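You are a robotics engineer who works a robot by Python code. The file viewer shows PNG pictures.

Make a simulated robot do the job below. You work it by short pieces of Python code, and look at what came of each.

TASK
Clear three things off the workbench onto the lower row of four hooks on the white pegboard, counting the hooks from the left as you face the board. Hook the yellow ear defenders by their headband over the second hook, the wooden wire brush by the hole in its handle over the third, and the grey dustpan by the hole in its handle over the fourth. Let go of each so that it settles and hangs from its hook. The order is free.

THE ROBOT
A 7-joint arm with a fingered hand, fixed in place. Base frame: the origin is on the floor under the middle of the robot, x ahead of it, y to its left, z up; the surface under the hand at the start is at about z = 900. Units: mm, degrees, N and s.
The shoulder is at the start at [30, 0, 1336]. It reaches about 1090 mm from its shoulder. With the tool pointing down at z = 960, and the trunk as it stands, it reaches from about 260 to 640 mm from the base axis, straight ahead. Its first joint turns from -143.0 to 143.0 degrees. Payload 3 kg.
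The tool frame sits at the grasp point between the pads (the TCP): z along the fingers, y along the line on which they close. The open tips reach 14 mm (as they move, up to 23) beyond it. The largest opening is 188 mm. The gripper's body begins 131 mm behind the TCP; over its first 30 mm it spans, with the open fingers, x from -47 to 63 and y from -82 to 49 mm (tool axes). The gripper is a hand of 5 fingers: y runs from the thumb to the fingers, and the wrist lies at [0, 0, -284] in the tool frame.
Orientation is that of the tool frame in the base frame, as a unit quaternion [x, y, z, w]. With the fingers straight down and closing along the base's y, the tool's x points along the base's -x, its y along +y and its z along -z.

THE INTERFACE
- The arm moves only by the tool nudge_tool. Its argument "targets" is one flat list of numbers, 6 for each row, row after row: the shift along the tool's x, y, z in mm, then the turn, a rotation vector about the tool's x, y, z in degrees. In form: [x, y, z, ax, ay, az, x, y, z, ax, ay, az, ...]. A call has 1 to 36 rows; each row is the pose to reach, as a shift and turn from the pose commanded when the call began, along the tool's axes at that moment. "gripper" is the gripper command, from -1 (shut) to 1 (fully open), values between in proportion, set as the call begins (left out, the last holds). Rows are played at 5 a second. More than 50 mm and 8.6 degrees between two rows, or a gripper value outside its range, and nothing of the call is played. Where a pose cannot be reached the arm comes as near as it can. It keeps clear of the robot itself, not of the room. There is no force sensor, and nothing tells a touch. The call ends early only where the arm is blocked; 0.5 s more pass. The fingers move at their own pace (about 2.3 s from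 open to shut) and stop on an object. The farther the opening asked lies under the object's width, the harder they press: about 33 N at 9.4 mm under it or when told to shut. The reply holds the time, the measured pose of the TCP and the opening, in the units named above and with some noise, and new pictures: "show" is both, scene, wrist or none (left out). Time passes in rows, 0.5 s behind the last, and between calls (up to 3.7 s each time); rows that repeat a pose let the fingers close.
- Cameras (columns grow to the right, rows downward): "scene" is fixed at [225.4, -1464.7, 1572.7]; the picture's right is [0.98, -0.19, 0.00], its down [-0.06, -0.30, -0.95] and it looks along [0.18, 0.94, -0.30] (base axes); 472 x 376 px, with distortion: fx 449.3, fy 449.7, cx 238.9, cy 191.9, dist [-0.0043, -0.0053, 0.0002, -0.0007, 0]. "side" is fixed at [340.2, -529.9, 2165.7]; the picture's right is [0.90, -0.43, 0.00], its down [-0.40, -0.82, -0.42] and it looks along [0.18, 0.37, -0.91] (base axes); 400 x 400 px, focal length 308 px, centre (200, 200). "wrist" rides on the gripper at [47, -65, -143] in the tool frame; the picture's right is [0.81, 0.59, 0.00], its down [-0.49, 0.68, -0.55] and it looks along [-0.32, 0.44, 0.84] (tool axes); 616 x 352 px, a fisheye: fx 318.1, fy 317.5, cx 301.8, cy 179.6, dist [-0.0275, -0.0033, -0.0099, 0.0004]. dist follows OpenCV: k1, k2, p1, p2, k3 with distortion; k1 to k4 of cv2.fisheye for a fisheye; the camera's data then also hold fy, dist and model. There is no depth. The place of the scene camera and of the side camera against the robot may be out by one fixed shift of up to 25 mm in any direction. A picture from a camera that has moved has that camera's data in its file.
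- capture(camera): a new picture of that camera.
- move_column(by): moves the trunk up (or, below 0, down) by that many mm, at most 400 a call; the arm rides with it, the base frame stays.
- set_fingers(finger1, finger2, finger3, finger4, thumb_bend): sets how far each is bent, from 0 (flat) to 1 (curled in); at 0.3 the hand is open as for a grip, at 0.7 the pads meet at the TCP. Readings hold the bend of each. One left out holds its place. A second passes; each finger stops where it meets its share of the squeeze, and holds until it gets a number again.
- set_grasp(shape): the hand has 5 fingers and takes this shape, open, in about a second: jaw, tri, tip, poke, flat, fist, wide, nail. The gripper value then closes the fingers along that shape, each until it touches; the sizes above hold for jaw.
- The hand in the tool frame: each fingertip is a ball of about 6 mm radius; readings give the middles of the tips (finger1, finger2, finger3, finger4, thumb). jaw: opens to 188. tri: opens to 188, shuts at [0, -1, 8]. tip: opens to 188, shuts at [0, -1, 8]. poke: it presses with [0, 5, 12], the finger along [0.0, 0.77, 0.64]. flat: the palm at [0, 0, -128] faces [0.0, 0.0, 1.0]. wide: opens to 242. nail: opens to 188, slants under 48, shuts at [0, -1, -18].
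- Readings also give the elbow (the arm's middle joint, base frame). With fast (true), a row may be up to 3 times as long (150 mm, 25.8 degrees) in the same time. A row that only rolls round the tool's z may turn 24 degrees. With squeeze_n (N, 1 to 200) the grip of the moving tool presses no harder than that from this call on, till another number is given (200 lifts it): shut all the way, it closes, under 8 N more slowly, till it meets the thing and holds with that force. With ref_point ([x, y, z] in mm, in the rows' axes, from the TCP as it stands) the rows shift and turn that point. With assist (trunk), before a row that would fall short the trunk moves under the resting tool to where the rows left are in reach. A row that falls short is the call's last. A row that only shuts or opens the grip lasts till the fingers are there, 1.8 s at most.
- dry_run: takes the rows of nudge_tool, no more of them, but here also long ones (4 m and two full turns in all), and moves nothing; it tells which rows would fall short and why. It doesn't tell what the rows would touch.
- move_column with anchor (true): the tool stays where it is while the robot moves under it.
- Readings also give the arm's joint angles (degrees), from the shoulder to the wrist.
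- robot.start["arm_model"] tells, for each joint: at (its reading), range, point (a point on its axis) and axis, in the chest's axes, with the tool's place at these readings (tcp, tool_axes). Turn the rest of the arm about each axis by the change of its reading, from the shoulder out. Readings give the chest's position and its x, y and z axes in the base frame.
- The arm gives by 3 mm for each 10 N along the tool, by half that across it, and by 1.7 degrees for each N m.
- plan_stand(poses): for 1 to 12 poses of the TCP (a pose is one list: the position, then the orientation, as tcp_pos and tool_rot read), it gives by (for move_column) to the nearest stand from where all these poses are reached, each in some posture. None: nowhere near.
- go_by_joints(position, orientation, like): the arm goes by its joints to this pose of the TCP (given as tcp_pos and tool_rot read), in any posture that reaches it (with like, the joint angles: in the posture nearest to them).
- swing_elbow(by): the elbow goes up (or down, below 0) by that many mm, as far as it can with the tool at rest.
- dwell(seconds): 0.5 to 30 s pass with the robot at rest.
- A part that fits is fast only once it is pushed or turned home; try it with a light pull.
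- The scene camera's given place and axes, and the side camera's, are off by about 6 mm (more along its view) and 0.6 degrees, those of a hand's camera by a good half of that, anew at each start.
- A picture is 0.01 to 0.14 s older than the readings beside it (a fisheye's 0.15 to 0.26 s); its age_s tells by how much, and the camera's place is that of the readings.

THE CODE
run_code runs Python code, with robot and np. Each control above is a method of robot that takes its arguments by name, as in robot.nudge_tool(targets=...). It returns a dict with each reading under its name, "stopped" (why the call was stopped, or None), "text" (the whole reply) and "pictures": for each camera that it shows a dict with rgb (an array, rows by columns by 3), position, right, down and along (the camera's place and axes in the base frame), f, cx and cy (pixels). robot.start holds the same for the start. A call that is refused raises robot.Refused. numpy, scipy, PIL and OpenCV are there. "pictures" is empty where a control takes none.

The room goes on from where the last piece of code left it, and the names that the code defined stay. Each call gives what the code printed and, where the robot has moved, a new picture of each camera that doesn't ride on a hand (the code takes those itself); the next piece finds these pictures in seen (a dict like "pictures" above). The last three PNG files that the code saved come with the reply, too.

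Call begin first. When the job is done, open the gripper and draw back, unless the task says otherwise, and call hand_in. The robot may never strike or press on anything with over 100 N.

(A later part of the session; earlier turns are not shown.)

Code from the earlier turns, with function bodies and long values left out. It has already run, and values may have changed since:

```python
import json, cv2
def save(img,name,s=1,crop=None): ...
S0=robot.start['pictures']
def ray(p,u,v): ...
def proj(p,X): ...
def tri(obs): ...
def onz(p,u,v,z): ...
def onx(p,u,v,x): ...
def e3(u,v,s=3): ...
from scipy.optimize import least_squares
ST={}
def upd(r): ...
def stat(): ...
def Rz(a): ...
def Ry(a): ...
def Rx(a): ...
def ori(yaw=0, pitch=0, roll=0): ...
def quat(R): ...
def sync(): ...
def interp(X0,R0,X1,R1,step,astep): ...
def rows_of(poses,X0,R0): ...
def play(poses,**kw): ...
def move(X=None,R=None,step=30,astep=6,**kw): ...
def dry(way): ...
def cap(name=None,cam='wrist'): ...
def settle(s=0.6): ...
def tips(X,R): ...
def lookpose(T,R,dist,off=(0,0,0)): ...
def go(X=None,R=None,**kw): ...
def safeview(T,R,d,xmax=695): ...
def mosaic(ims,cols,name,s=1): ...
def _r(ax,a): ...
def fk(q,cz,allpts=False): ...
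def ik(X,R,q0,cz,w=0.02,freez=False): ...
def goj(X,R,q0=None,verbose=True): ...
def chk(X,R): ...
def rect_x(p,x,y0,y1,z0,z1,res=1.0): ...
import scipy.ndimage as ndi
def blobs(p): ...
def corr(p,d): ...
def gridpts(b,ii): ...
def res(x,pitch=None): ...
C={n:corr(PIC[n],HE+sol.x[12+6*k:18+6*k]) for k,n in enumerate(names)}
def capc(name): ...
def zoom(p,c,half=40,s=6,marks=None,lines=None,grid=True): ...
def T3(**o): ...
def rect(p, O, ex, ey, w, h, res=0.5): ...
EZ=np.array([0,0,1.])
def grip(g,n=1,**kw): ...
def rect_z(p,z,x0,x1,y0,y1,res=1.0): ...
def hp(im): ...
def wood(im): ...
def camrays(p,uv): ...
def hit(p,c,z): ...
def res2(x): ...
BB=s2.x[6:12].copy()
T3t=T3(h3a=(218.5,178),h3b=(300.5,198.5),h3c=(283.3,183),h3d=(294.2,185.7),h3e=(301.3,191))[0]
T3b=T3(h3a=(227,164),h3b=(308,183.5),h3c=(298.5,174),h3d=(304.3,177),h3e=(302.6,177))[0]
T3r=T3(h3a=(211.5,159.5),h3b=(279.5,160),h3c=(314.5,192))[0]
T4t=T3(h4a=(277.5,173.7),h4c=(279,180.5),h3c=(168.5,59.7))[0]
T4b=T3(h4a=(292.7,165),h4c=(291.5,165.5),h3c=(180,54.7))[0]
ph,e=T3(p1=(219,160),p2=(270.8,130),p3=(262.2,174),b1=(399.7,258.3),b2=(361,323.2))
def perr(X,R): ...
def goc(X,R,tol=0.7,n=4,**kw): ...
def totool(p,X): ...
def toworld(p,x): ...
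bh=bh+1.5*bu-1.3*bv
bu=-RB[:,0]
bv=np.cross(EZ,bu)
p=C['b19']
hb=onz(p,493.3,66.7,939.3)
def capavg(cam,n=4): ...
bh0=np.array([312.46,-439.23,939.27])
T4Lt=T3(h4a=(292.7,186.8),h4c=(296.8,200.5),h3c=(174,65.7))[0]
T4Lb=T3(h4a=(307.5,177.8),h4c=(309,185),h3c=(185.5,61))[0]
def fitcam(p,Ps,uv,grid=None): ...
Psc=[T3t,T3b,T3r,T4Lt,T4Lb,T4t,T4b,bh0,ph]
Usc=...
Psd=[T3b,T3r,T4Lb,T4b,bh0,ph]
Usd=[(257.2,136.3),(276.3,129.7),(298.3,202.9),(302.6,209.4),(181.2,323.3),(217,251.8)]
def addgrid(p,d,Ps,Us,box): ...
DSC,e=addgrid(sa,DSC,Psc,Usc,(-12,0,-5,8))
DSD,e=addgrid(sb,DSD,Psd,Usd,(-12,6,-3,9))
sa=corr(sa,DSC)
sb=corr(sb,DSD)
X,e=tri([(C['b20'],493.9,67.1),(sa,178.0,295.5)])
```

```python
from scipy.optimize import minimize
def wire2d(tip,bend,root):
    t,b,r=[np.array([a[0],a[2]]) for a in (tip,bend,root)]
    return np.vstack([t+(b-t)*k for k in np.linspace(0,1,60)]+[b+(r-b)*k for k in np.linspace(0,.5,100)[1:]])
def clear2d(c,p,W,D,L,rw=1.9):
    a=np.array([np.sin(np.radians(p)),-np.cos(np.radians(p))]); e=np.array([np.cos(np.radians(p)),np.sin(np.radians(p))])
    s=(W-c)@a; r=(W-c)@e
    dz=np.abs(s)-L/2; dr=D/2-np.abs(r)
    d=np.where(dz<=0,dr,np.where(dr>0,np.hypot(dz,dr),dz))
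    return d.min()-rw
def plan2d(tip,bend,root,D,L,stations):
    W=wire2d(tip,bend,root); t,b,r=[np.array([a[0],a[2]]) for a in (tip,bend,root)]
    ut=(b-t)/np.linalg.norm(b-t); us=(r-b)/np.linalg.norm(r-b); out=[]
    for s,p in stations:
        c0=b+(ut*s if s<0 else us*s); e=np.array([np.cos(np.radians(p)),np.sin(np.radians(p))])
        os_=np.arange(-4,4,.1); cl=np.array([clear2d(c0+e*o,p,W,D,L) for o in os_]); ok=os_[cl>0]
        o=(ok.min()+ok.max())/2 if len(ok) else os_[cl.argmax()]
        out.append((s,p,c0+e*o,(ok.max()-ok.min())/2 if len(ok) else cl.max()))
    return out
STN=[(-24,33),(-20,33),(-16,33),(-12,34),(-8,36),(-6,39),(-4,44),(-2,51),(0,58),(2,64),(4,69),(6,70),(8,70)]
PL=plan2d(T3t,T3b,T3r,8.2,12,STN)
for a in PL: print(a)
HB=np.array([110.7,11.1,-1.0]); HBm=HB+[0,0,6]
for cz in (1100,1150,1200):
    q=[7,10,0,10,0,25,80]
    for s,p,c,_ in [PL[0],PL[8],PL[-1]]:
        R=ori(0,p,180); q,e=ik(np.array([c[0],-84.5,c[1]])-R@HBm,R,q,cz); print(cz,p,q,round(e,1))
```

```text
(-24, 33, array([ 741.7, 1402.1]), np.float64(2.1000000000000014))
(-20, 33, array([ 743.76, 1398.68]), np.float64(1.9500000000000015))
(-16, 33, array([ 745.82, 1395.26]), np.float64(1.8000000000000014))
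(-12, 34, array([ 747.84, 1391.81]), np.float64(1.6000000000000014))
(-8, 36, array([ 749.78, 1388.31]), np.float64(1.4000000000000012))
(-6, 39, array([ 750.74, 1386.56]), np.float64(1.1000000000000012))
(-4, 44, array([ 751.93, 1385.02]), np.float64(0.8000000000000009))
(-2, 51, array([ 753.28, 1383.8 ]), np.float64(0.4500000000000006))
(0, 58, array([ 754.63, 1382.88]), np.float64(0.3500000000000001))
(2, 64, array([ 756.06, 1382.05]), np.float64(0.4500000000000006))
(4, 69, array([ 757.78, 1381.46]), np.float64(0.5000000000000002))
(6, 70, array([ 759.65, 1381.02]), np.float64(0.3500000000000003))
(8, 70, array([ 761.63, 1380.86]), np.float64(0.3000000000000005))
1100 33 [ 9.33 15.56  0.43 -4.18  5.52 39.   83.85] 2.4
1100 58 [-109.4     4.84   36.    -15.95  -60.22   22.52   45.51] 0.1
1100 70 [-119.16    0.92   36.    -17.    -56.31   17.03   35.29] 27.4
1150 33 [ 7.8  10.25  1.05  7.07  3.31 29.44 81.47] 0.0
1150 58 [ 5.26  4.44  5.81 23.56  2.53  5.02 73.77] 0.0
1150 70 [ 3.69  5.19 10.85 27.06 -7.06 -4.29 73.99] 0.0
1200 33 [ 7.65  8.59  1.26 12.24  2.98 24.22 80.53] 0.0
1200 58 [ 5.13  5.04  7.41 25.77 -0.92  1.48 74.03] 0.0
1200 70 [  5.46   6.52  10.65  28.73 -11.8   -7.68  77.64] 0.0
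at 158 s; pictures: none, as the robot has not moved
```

```python
way=[([390,-420,1100],ori(0,0,-50)),([430,-330,1170],ori(0,0,-115)),([470,-220,1230],ori(0,5,-178)),([540,-90,1330],ori(0,35,180))]
sync(); dry(way)
for X,R in way:
    ok=go(X,R,step=20,astep=5); stat()
    if not ok: break
r=upd(robot.move_column(by=1140-ST['cz'],anchor=True)); sync(); stat()
p=capc('c0'); save(p['rgb'],'a.png',2); save(zoom(p,(488,66),30,8),'b.png')
```

```text
every row is in reach
fingertips at the last pose, as now bent (base frame): [[549.0, -89.0, 1326.0], [557.0, -115.0, 1334.0], [526.0, -120.0, 1311.0], [538.0, -89.0, 1319.0], [542.0, -90.0, 1325.0]]
t 160.5 X [ 387.  -420.7 1097.9] z [0.001, 0.002, -1.0] x [-0.639, 0.77, 0.001] w 14.8 q [ 47.7  16.7   1.6  13.3  -1.9  25.5 -89.4] cz 1237.1 stop None
t 164.2 X [ 430.6 -330.7 1172.5] z [-0.002, -0.001, -1.0] x [0.417, 0.909, -0.002] w 14.9 q [ 43.8  13.4  -3.2  13.8   4.8  28.2 -15.4] cz 1237.1 stop None
t 168.0 X [ 472.1 -220.8 1228.8] z [0.09, -0.0, -0.996] x [0.995, 0.038, 0.09] w 15.6 q [40.1  9.2 -8.4 15.9 17.7 27.8 54.8] cz 1237.1 stop None
t 170.8 X [ 538.7  -87.3 1328.5] z [0.571, -0.006, -0.821] x [0.821, -0.005, 0.571] w 16.3 q [24.   0.4 -7.9 24.6 35.  16.7 55.7] cz 1240.5 stop None
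t 173.1 X [ 539.2  -87.3 1328.9] z [0.572, -0.006, -0.82] x [0.82, -0.005, 0.572] w 16.4 q [31.4  1.  -8.5 17.9 32.4 24.4 64.1] cz 1143.4 stop None
at 173 s; pictures: scene, side, a.png, b.png
```

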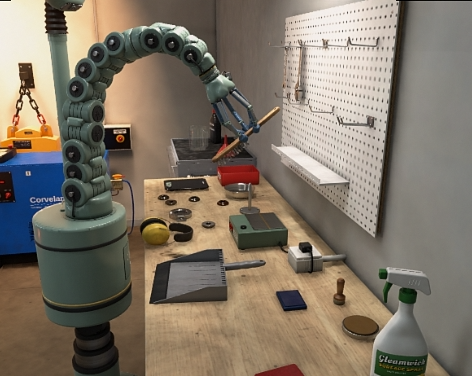

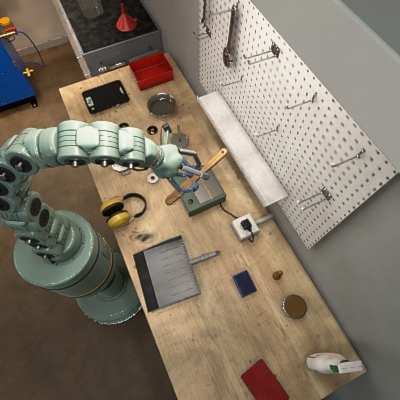

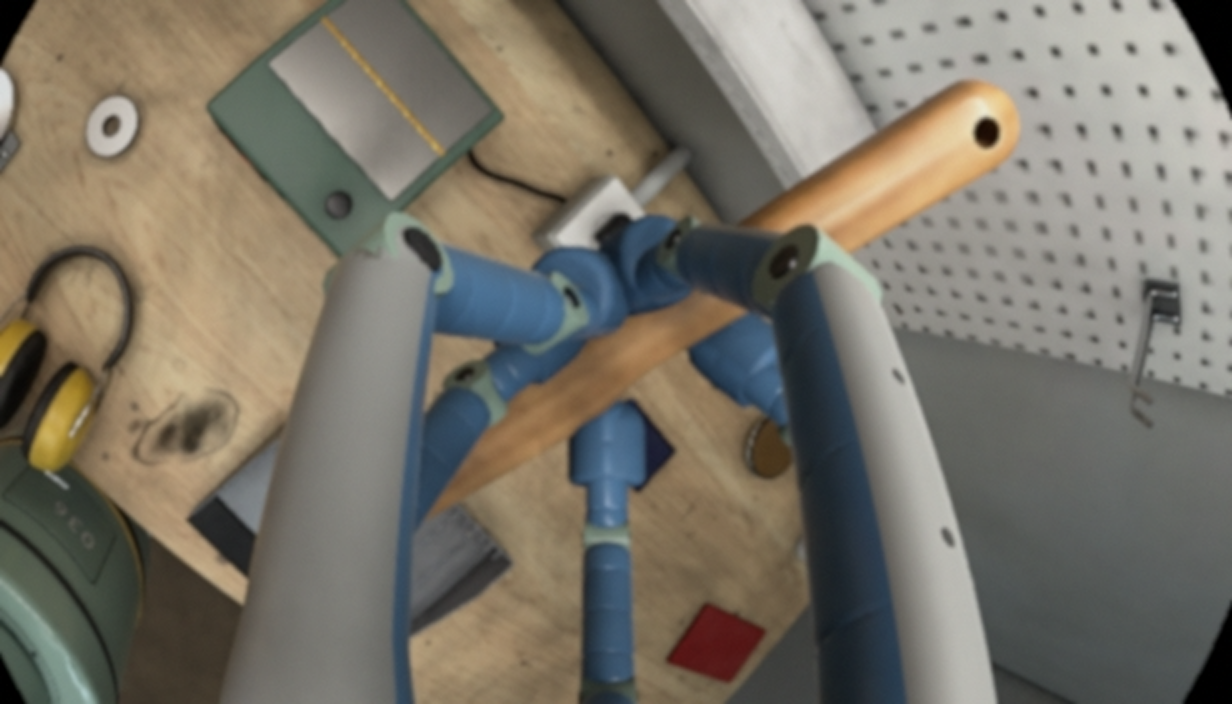

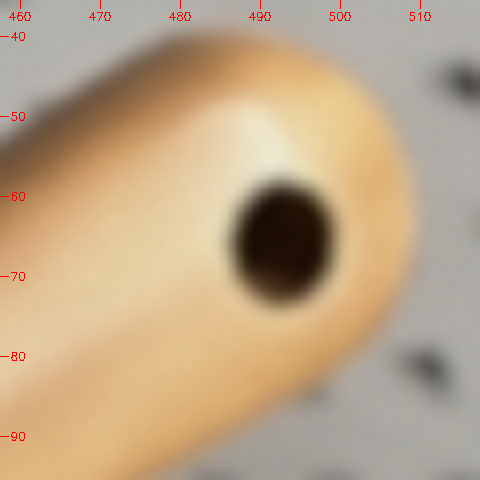

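```python
def regcam(p,verbose=True):
    b=blobs(p); P=np.array([onx(p,u,v,BB[0]) for u,v in b]); 
    ij=np.stack([(P[:,1]-BB[1])/25.4,(P[:,2]-BB[2])/25.4],1); ii=np.round(ij)
    fr=np.array([ray(p,u,v)[1][0] for u,v in b])
    hsv=p['rgb'].astype(float); bgc=cv2.medianBlur(p['rgb'],21).astype(float)[b[:,1].astype(int),b[:,0].astype(int)]
    m=(fr>0.3)&(P[:,2]>1215)&(P[:,2]<1600)&(P[:,1]>-400)&(P[:,1]<400)&(np.abs(bgc[:,0]-bgc[:,2])<0.14*bgc[:,0])&(np.linalg.norm(proj(p,gridpts(BB,ii))-b,axis=1)<4)
    G=gridpts(BB,ii[m]);uv=b[m]
    f=lambda d:np.r_[((proj(corr(p,d),G)-uv)/0.5).ravel(),d/np.array([.6,.6,.6,.12,.12,.12])]
    s=least_squares(f,np.zeros(6),loss='cauchy'); q=corr(p,s.x)
    if verbose: print('reg',m.sum(),s.x,'med px',np.median(np.linalg.norm(proj(q,G)-uv,axis=1)).round(2))
    return q
def darkc(p,c,r=12,thr=0.5):
    g=p['rgb'].astype(float).mean(2); u,v=int(round(c[0])),int(round(c[1])); w=g[v-r:v+r+1,u-r:u+r+1]
    yy,xx=np.mgrid[-r:r+1,-r:r+1]; t=w.min()+thr*(np.median(w[np.hypot(xx,yy)>r-2])-w.min())
    lab,n=ndi.label(w<t); k=lab[np.unravel_index(np.where(np.hypot(xx,yy)<r/2,w,999).argmin(),w.shape)]; m=lab==k
    return np.array([u+xx[m].mean(),v+yy[m].mean()]),m.sum()
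def circ(c,ax,r,n=24):
    ax=np.array(ax)/np.linalg.norm(ax); e1=np.cross(ax,[0,1,0]); e1/=np.linalg.norm(e1); e2=np.cross(ax,e1)
    return np.array([c+r*(np.cos(t)*e1+np.sin(t)*e2) for t in np.linspace(0,2*np.pi,n+1)])
UT=(T3b-T3t)/np.linalg.norm(T3b-T3t)
R=ori(0,34,180); X=T3t-UT*36-R@HBm
print(X); chk(X,R) and goc(X,R,step=12,n=2); stat(); print(ST['r']['fingertips'])
p=regcam(capc('c1')); print(darkc(p,(493,66)))
sa=corr(capavg('scene'),DSC); sb=corr(capavg('side'),DSD)
Hw=toworld(p,HB); ax=p['R'][:,2]
L=[circ(Hw,ax,4.1),circ(Hw+12*ax,ax,4.1),np.array([T3t,T3b,T3r])]
save(zoom(p,(470,65),65,7,lines=L),'a.png')
Lb=[np.array([toworld(p,HB+[11,0,6]),toworld(p,HB+[-257,0,6])]),np.array([Hw,Hw+12*ax])]
mosaic([zoom(sa,(280,125),45,10,lines=Lb),zoom(sb,(235,150),45,10,lines=Lb)],2,'b.png')
```

```text
[ 632.5   -73.15 1371.63]
err [-0.2  -0.15 -0.97] [-0.21  0.08  0.3 ]
t 178.5 X [ 632.7  -73.  1372.6] z [0.56, 0.0, -0.828] x [0.828, -0.006, 0.56] w 16.8 q [ 35.5  10.6 -10.4   2.7  28.4  33.   85.2] cz 1140.2 stop None
[[4.4, -1.9, 6.9], [17.6, 23.2, 6.1], [-20.2, 29.8, 6.2], [-7.0, -1.1, 8.4], [0.3, -0.6, 3.7]]
reg 114 [-0.22  0.96  1.57 -0.05 -0.05  0.02] med px 0.34
(array([493.5,  66.5]), np.int64(142))
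at 179 s; pictures: scene, side, a.png, b.png
```

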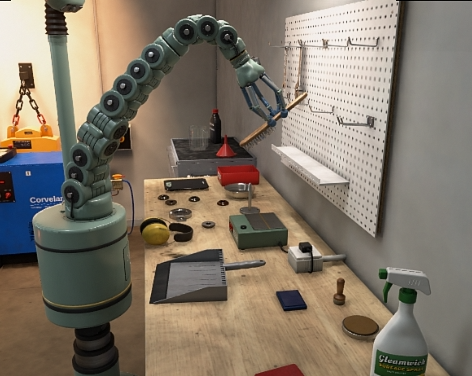

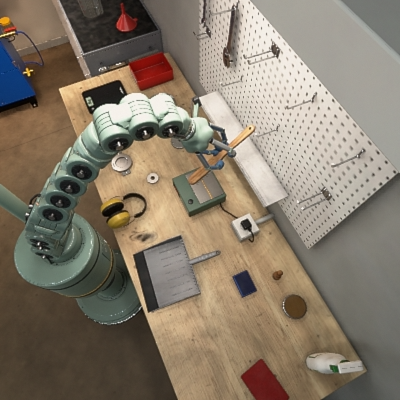

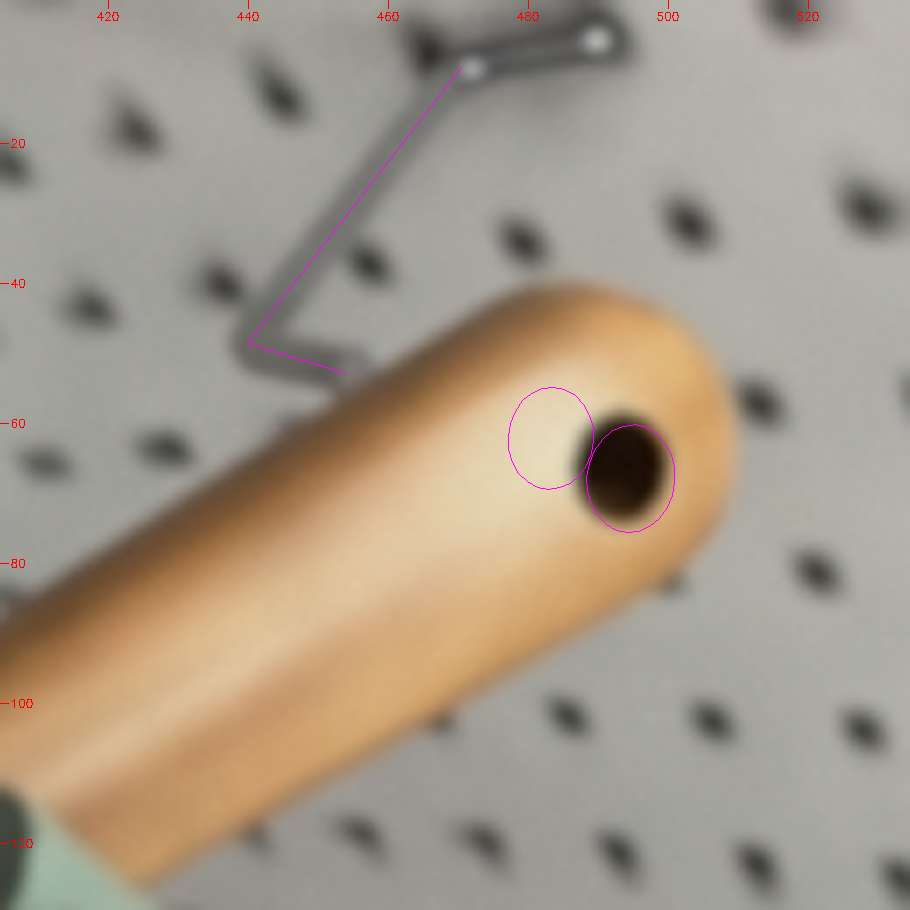

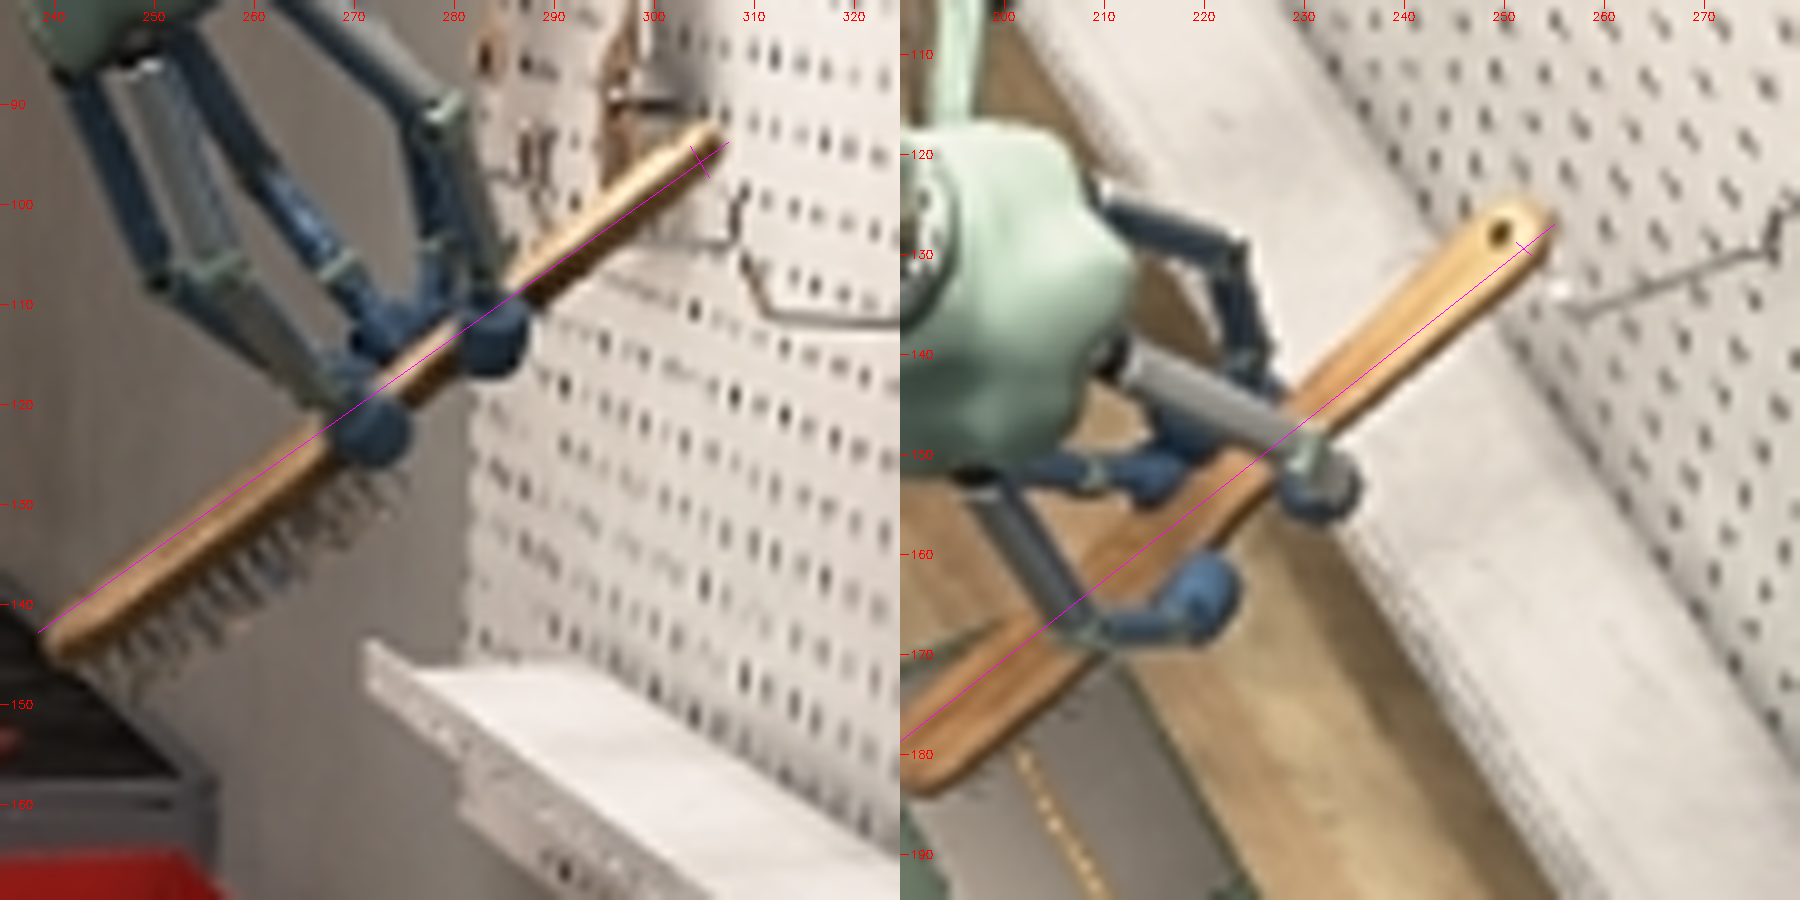

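```python
def subdark(p,c,r=2):
    g=p['rgb'].astype(float).mean(2); u,v=int(round(c[0])),int(round(c[1])); w=g[v-r:v+r+1,u-r:u+r+1]
    w=np.clip(np.percentile(w,60)-w,0,None); yy,xx=np.mgrid[-r:r+1,-r:r+1]
    return np.array([u+(w*xx).sum()/w.sum(),v+(w*yy).sum()/w.sum()])
cs=subdark(sb,(249.6,128)); print(cs)
X,e=tri([(p,493.5,66.5),(sb,*cs)]); print(X,e,totool(p,X))
g=p['rgb'].astype(np.float32).mean(2)
for f in (0.1,0.35,0.5,0.8):
    c=T3b+(T3r-T3b)*f; d=(T3r-T3b)/np.linalg.norm(T3r-T3b); v=c-p['position']; n=np.cross(d,v); n/=np.linalg.norm(n)
    s=np.arange(-6,6.01,.5); prof=np.mean([ndi.map_coordinates(g,proj(p,c+d*k+s[:,None]*n)[:,::-1].T,order=1) for k in (-2,-1,0,1,2)],0)
    print(f,prof.round().astype(int))
mosaic([zoom(sa,(304,97),12,25,marks=[X,X+12*ax]),zoom(sb,(251,129),12,25,marks=[X])],2,'b.png')
```

```text
[249.51 128.02]
[ 719.83  -81.69 1437.32] [0.1 0.1] [108.49   8.    -4.79]
0.1 [114 119 124 129 133 136 137 133 125 115 108 105 105 106 109 113 119 122 122 118 111 105 102 102 105]
0.35 [ 95  86  80  80  85  92 101 108 113 116 116 115 114 114 116 122 131 142 151 157 160 160 160 161 161]
0.5 [162 162 161 161 160 158 154 148 139 129 122 118 117 116 117 122 130 141 150 156 159 160 160 161 161]
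0.8 [158 156 154 152 150 148 145 140 133 126 121 119 117 117 118 121 127 133 139 143 146 147 148 150 152]
at 179 s; pictures: b.png
```

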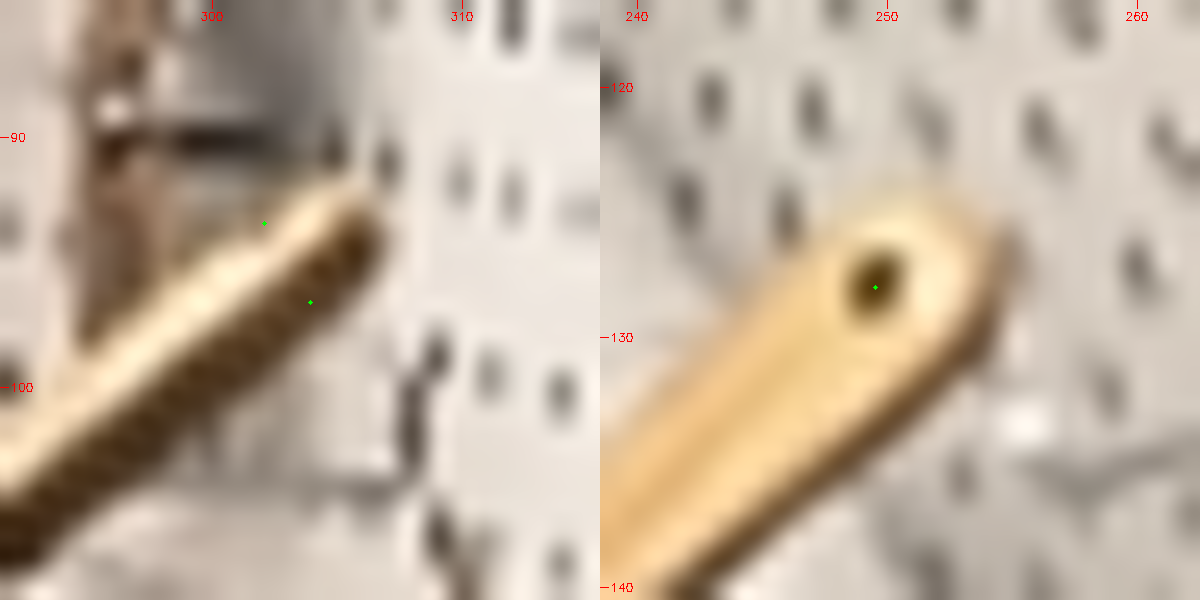

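```python
OBJ={'dist':np.linalg.norm(X-p['position'])+1.4,'uv':np.array([493.5,66.5]),'sag':2.4,'L':12.,'r':4.1,'wire':np.array([T3t,T3b,T3r])}
print(OBJ['dist'])
LOG=[]
def meas(name,auto=True,verbose=False):
    p=regcam(capc(name),verbose); C[name]=p
    if auto:
        c,n=darkc(p,OBJ['uv']); OBJ['uv']=c
    else: n=0
    o,d=ray(p,*OBJ['uv']); top=o+d*OBJ['dist']; a=p['R']@Ry(OBJ['sag'])@np.array([0,0,1.])
    p['top']=top;p['a']=a;p['mid']=top+a*OBJ['L']/2; p['mid_t']=totool(p,p['mid'])
    t=OBJ['wire'][0]-top; e=p['R']@Ry(OBJ['sag'])@np.array([1,0,0.])
    print(name,'uv',OBJ['uv'],n,'mid',p['mid'],'pitch %.1f'%np.degrees(np.arctan2(a[0],-a[2])),'tip in hole frame (up,y,depth below top)',np.array([t@e,t[1],t@a]))
    OBJ['last']=p; return p
def view(p,half=40,s=6,c=None):
    L=[circ(p['top'],p['a'],OBJ['r']),circ(p['top']+OBJ['L']*p['a'],p['a'],OBJ['r']),OBJ['wire']]
    return zoom(p,OBJ['uv']+[-15,-3] if c is None else c,half,s,lines=L)
def aim(mid,pitch,yaw=0,roll=180,step=3,astep=2,gain=1.0):
    p=OBJ['last']; R=ori(yaw,pitch-OBJ['sag'],roll); m=p['mid_t']
    sync(); R0=ST['R']; M0=ST['X']+R0@m; M1=M0+gain*(np.array(mid)-M0)
    ps=[(M-Rk@m,Rk) for M,Rk in interp(M0,R0,M1,R,step,astep)]
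    ok=play(ps); settle(0.5); return ok
ims=[]
p=meas('c2')
for k,s in enumerate((22,14,11,11)):
    tgt=T3t-UT*s; aim(tgt,33); p=meas('c%d'%(3+k)); print('   err',tgt-p['mid'],ST['q']); ims.append(view(p))
mosaic(ims,2,'a.png',1.3)
```

```text
165.6316449543846
c2 uv [493.5  66.5] 142 mid [ 724.52  -82.27 1431.89] pitch 36.5 tip in hole frame (up,y,depth below top) [-4.15 -2.19 45.21]
c3 uv [493.5  67.5] 142 mid [ 734.06  -85.28 1417.66] pitch 32.9 tip in hole frame (up,y,depth below top) [-1.99  0.8  28.26]
   err [-0.22  0.94 -0.52] [23.6 15.9 -5.6 -4.3 15.9 39.3 88.3]
c4 uv [493.5  67.5] 142 mid [ 739.28  -83.89 1410.17] pitch 32.9 tip in hole frame (up,y,depth below top) [-2.3  -0.58 19.15]
   err [-1.57 -0.49 -0.04] [26.1 14.5 -6.9 -1.5 18.1 36.7 87.1]
c5 uv [493.58  67.62] 139 mid [ 738.68  -83.91 1406.91] pitch 32.9 tip in hole frame (up,y,depth below top) [-0.03 -0.57 16.73]
   err [ 0.48 -0.49  0.6 ] [26.6 13.7 -7.2 -0.1 18.7 35.6 86.2]
c6 uv [493.7   67.64] 138 mid [ 739.45  -84.34 1407.9 ] pitch 33.1 tip in hole frame (up,y,depth below top) [-1.26 -0.08 17.14]
   err [-0.29 -0.06 -0.39] [26.4 13.7 -6.9 -0.2 19.  35.6 86.3]
at 187 s; pictures: scene, side, a.png
```

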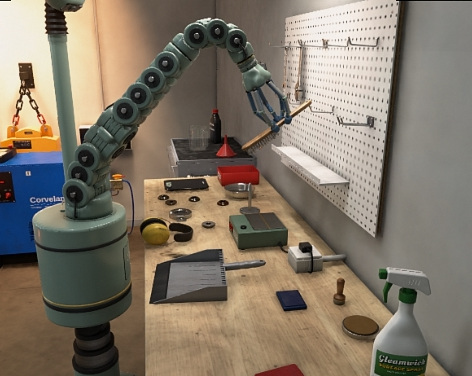

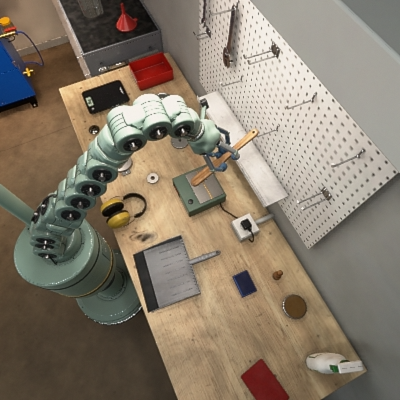

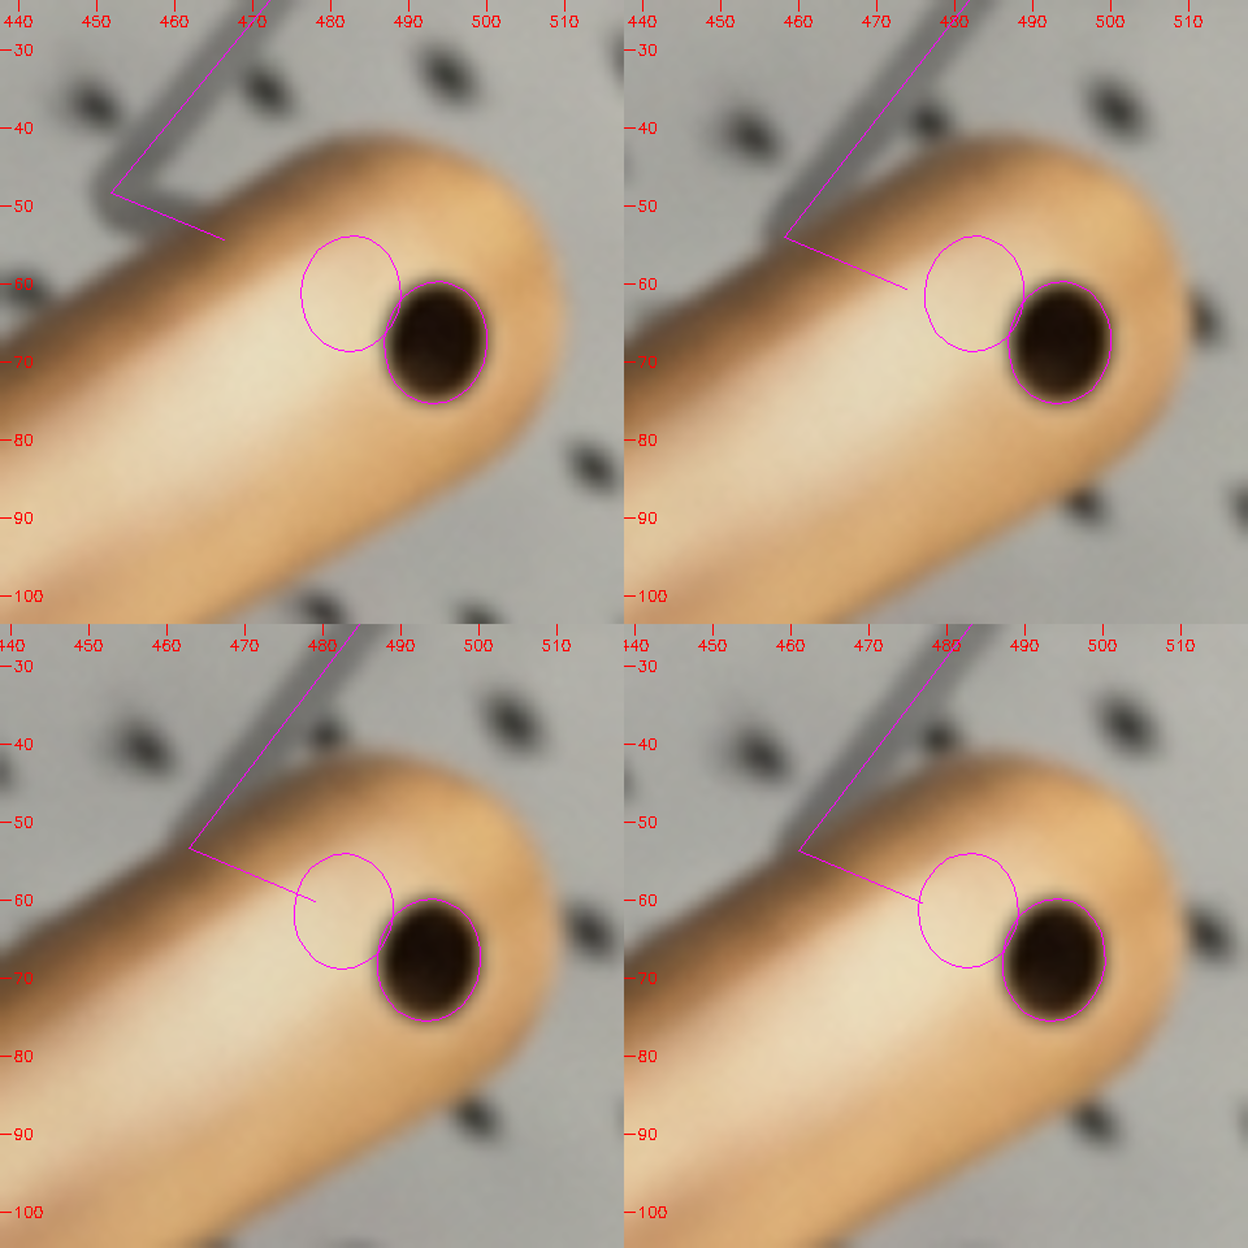

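```python
def ext(p,hs=14):
    sa=corr(capavg('scene',3),DSC); sb=corr(capavg('side',3),DSD)
    m=[p['top'],p['top']+OBJ['L']*p['a']]
    return sa,sb,[zoom(sa,proj(sa,p['mid'])[0],hs,int(280/hs),marks=m),zoom(sb,proj(sb,p['mid'])[0],hs,int(280/hs),marks=m[:1])]
sa,sb,ii=ext(p); cs=subdark(sb,proj(sb,p['top'])[0]); X,e=tri([(p,*OBJ['uv']),(sb,*cs)]); print(cs,X,e,np.linalg.norm(X-p['position']))
mosaic(ii,2,'b.png')
ims=[]
for k,s in enumerate((8,5,2)):
    tgt=T3t-UT*s+np.array([-.3,0,-.2]); aim(tgt,33,step=1.5); u0=OBJ['uv'].copy(); p=meas('d%d'%k); print('   err',tgt-p['mid']); ims.append(view(p))
    if np.linalg.norm(OBJ['uv']-u0)>1: break
mosaic(ims,2,'a.png',1.3)
```

```text
[253.57 132.02] [ 736.21  -84.54 1412.72] [0.16 0.16] 165.83481030986937
d0 uv [493.69  67.74] 140 mid [ 739.62  -86.63 1404.2 ] pitch 33.0 tip in hole frame (up,y,depth below top) [ 0.63  2.15 13.94]
   err [0.7  2.22 0.48]
d1 uv [494.21  68.48] 141 mid [ 740.97  -84.19 1403.13] pitch 33.1 tip in hole frame (up,y,depth below top) [ 0.07 -0.26 12.31]
   err [ 0.79 -0.24 -1.07]
d2 uv [494.5  69. ] 144 mid [ 743.9   -84.06 1398.47] pitch 32.9 tip in hole frame (up,y,depth below top) [ 0.18 -0.4   6.81]
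   err [-0.68 -0.39  0.97]
at 192 s; pictures: scene, side, b.png, a.png
```

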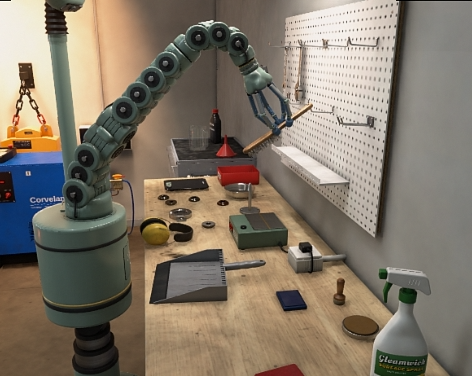

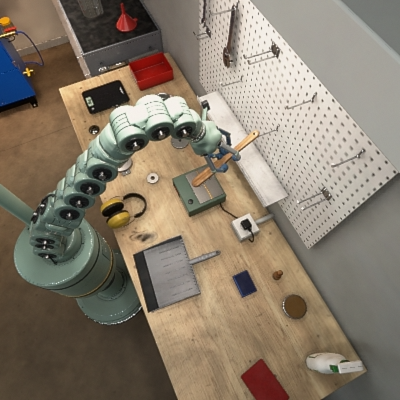

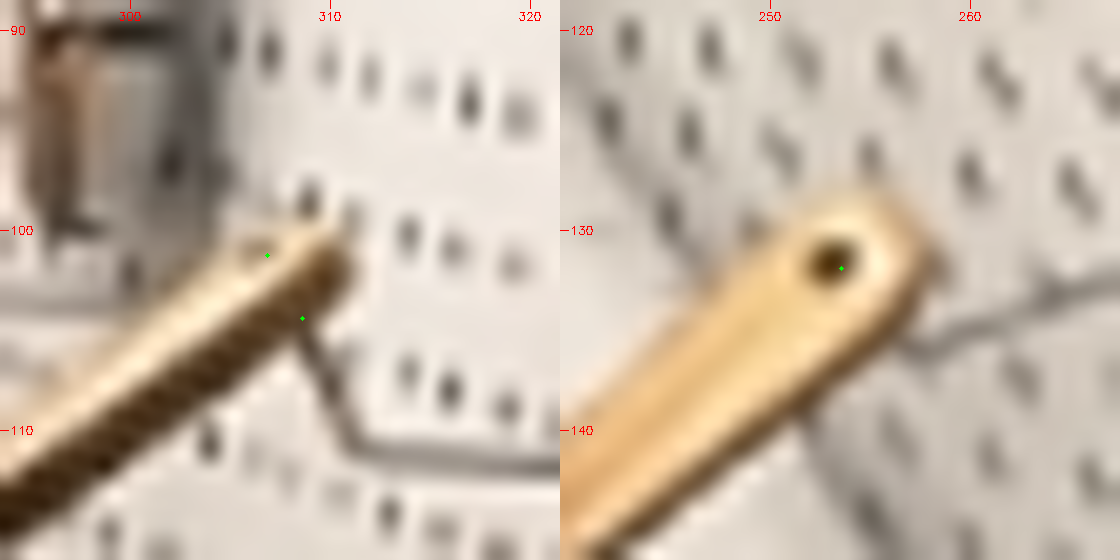

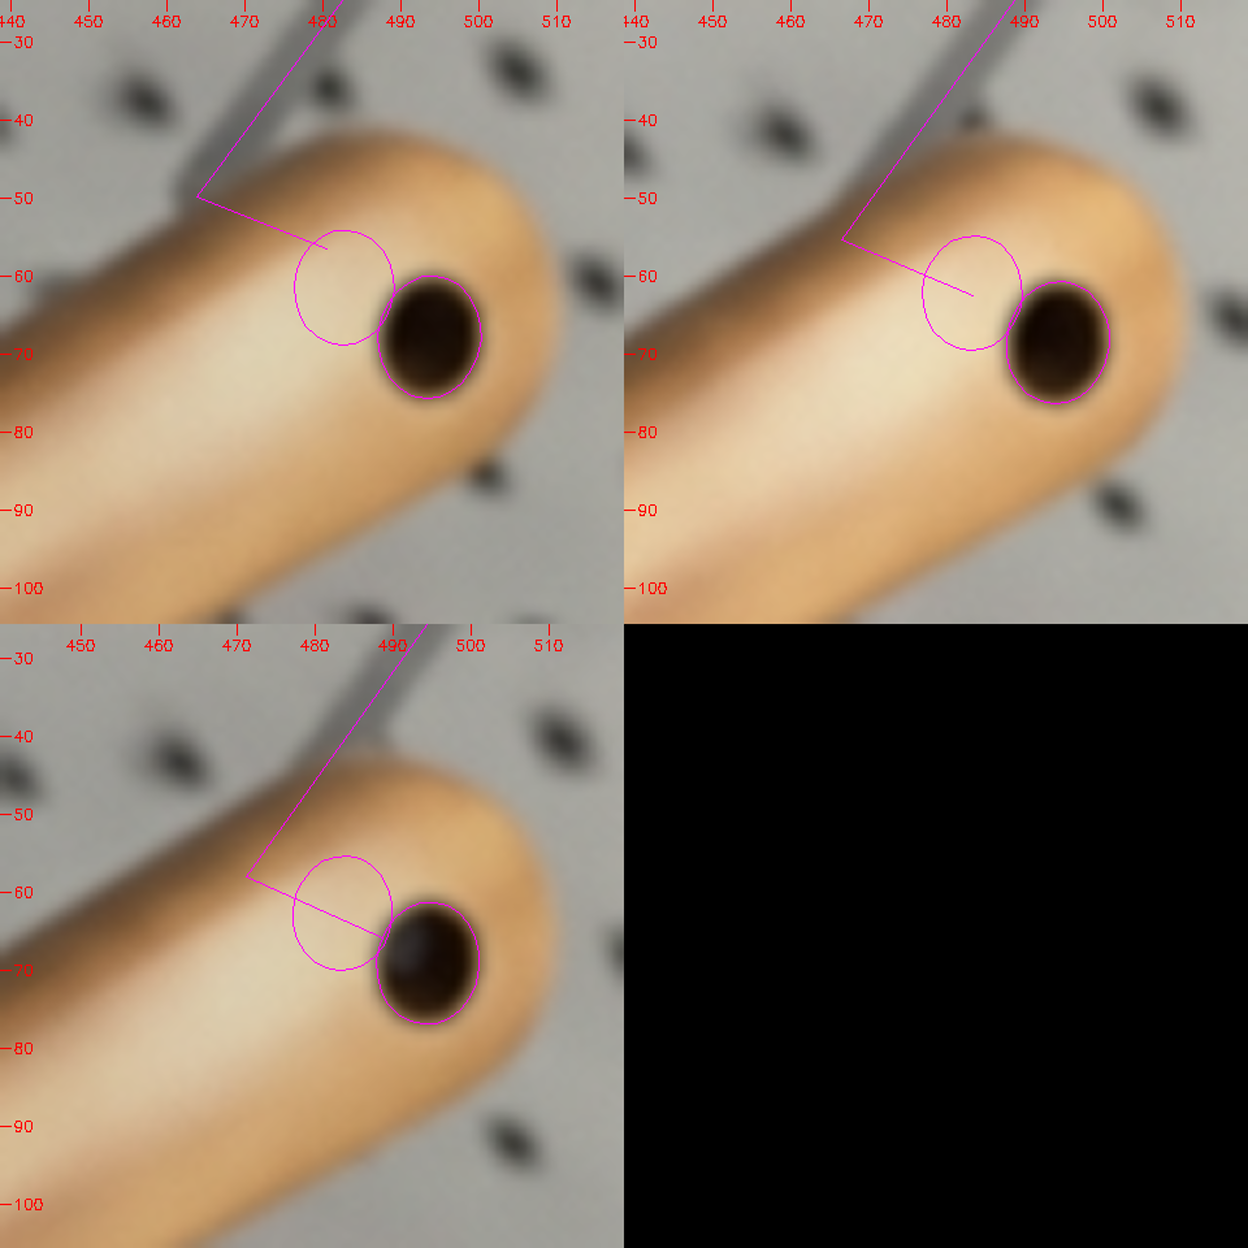

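```python
def feat_brush(p):
    f=p['rgb'].astype(np.float32); return cv2.GaussianBlur(np.clip((f[...,0]-f[...,2])/(f[...,0]+f[...,2]+20)/0.2,0,1),(0,0),0.7)
def settmpl(p,feat,R0=11,R1=32):
    c=OBJ['uv'].copy(); yy,xx=np.mgrid[-R1:R1+1,-R1:R1+1]; m=(np.hypot(xx,yy)>R0)&(np.hypot(xx,yy)<R1)
    pts=np.stack([yy[m],xx[m]]).astype(float)
    OBJ['tm']=(pts,ndi.map_coordinates(feat(p),pts+c[::-1,None],order=1),feat)
def track(p):
    pts,t,feat=OBJ['tm']; F=feat(p)
    f=lambda c:ndi.map_coordinates(F,pts+np.array(c)[::-1,None],order=1)-t
    best=min(((np.abs(f(OBJ['uv']+[i,j])).clip(0,.5).mean(),i,j) for i in range(-10,11,2) for j in range(-10,11,2)))
    s=least_squares(f,OBJ['uv']+best[1:],loss='cauchy',f_scale=0.1,diff_step=1e-4); OBJ['uv']=s.x; return s.x
settmpl(C['d2'],feat_brush)
def meas2(name):
    p=capc(name); track(p); return meas(name,auto=False)
PL=plan2d(T3t,T3b,T3r,8.2,12,[(-16,33),(-12,34),(-8,37),(-6,40),(-4,45),(-2,51),(0,58),(2,64),(4,68),(6,70),(8,71)])
ims=[]
for k,(s,pp,c,_) in enumerate(PL[:4]):
    tgt=np.array([c[0],-84.6,c[1]]); aim(tgt,pp,step=1.5,astep=1.5,gain=0.9); u0=OBJ['uv'].copy(); p=meas2('e%d'%k); print('   s',s,'err',tgt-p['mid']); ims.append(view(p))
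    if np.linalg.norm(OBJ['uv']-u0)>2: break
mosaic(ims,2,'a.png',1.3)
sa,sb,ii=ext(p); mosaic(ii,2,'b.png')
```

```text
e0 uv [493.85  68.35] 0 mid [ 745.61  -84.12 1395.64] pitch 32.9 tip in hole frame (up,y,depth below top) [ 0.28 -0.37  3.5 ]
   s -16 err [ 0.22 -0.48 -0.38]
e1 uv [494.02  68.37] 0 mid [ 748.    -84.04 1393.12] pitch 34.0 tip in hole frame (up,y,depth below top) [-0.26 -0.43  0.08]
   s -12 err [-0.16 -0.56 -1.31]
e2 uv [493.53  68.31] 0 mid [ 749.46  -84.74 1388.48] pitch 37.2 tip in hole frame (up,y,depth below top) [ 1.72  0.28 -4.5 ]
   s -8 err [ 0.32  0.14 -0.17]
e3 uv [493.36  68.31] 0 mid [ 750.91  -85.15 1386.03] pitch 40.1 tip in hole frame (up,y,depth below top) [ 2.72  0.7  -7.2 ]
   s -6 err [-0.12  0.55  0.56]
at 198 s; pictures: scene, side, a.png, b.png
```

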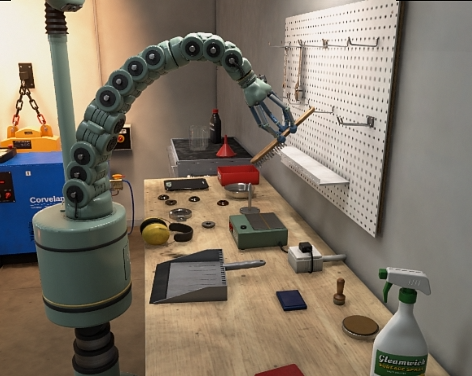

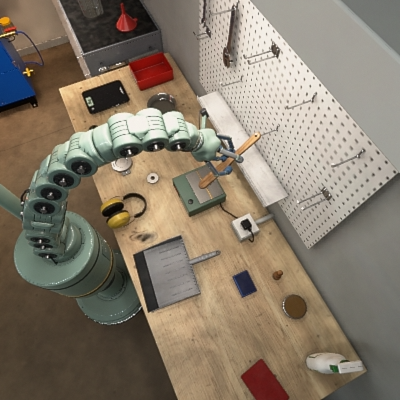

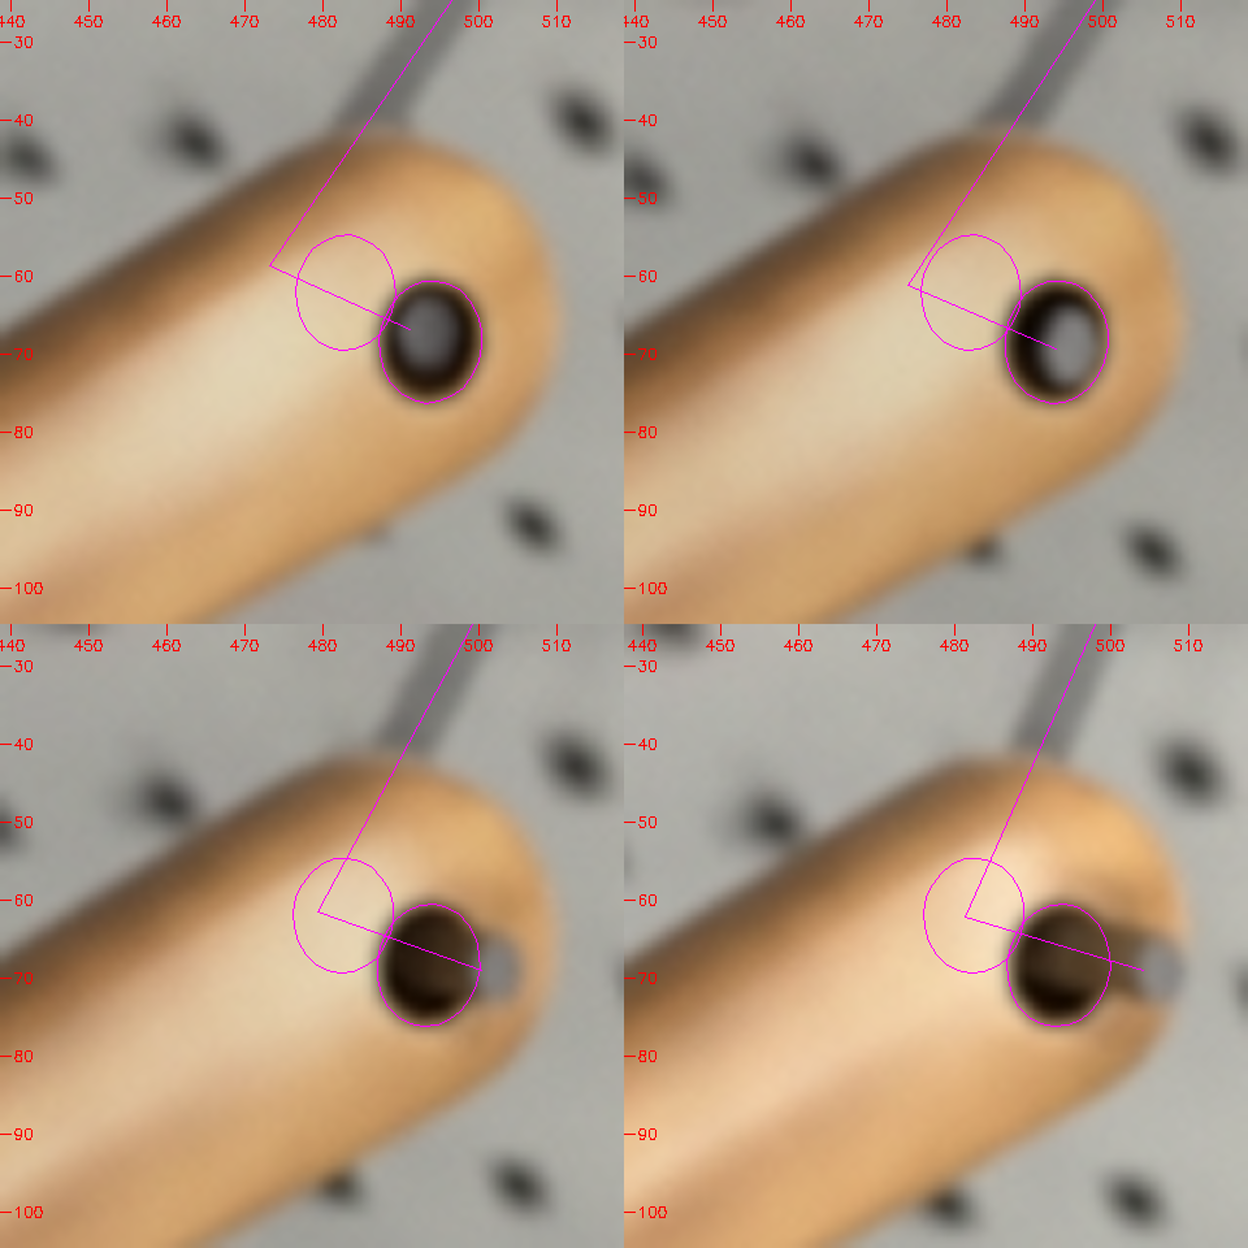

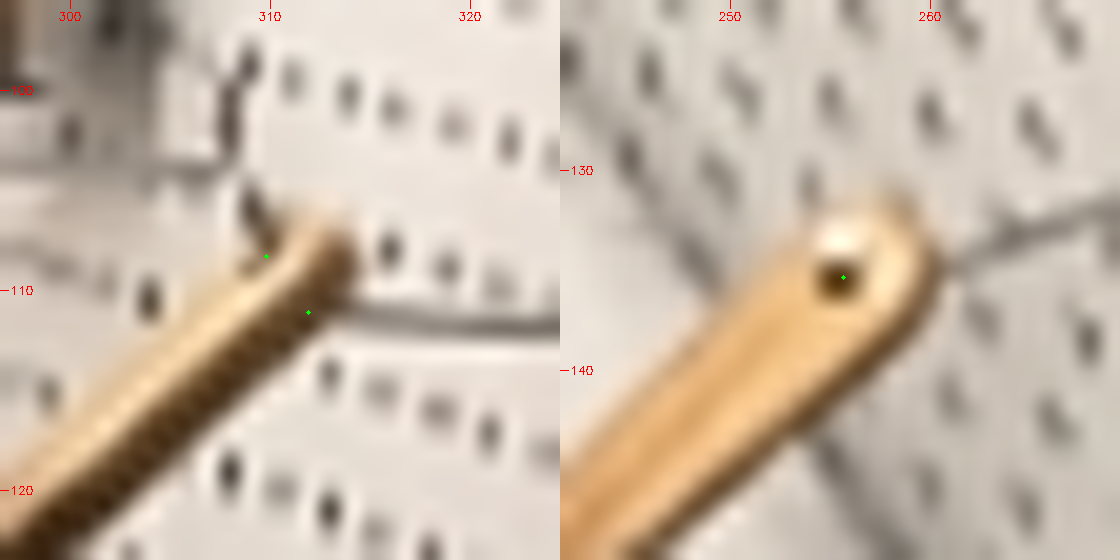

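```python
ims=[]
for k,(s,pp,c,_) in enumerate(PL[4:8]):
    tgt=np.array([c[0],-84.6,c[1]]); aim(tgt,pp,step=1.0,astep=1.2,gain=0.9); u0=OBJ['uv'].copy(); p=meas2('f%d'%k); print('   s',s,'err',tgt-p['mid'],ST['q'],ST['r']['width']); ims.append(view(p))
    if np.linalg.norm(OBJ['uv']-u0)>2.5: break
mosaic(ims,2,'a.png',1.3)
sa,sb,ii=ext(p); mosaic(ii,2,'b.png')
```

```text
f0 uv [493.12  68.34] 0 mid [ 751.77  -85.47 1385.57] pitch 45.0 tip in hole frame (up,y,depth below top) [ 3.54  0.98 -7.86]
   s -4 err [ 0.19  0.87 -0.51] [22.5  6.9 -7.1 14.5 24.9 19.8 73.3] 16.6
f1 uv [493.32  69.04] 0 mid [ 752.64  -84.01 1384.73] pitch 51.1 tip in hole frame (up,y,depth below top) [ 5.11 -0.44 -8.62]
   s -2 err [ 0.63 -0.59 -0.93] [18.2  5.7 -5.  18.3 26.6 14.4 67.1] 16.5
f2 uv [492.37  68.36] 0 mid [ 753.71  -84.01 1383.77] pitch 57.8 tip in hole frame (up,y,depth below top) [ 7.03 -0.45 -9.33]
   s 0 err [ 0.91 -0.59 -0.89] [12.7  4.9 -1.1 21.8 27.   8.4 60. ] 16.6
f3 uv [493.61  69.26] 0 mid [ 756.16  -84.96 1382.75] pitch 64.0 tip in hole frame (up,y,depth below top) [  8.48   0.48 -11.13]
   s 2 err [-0.1   0.36 -0.7 ] [ 7.2  4.8  4.3 24.1 25.1  3.1 53.4] 16.6
at 207 s; pictures: scene, side, a.png, b.png
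```

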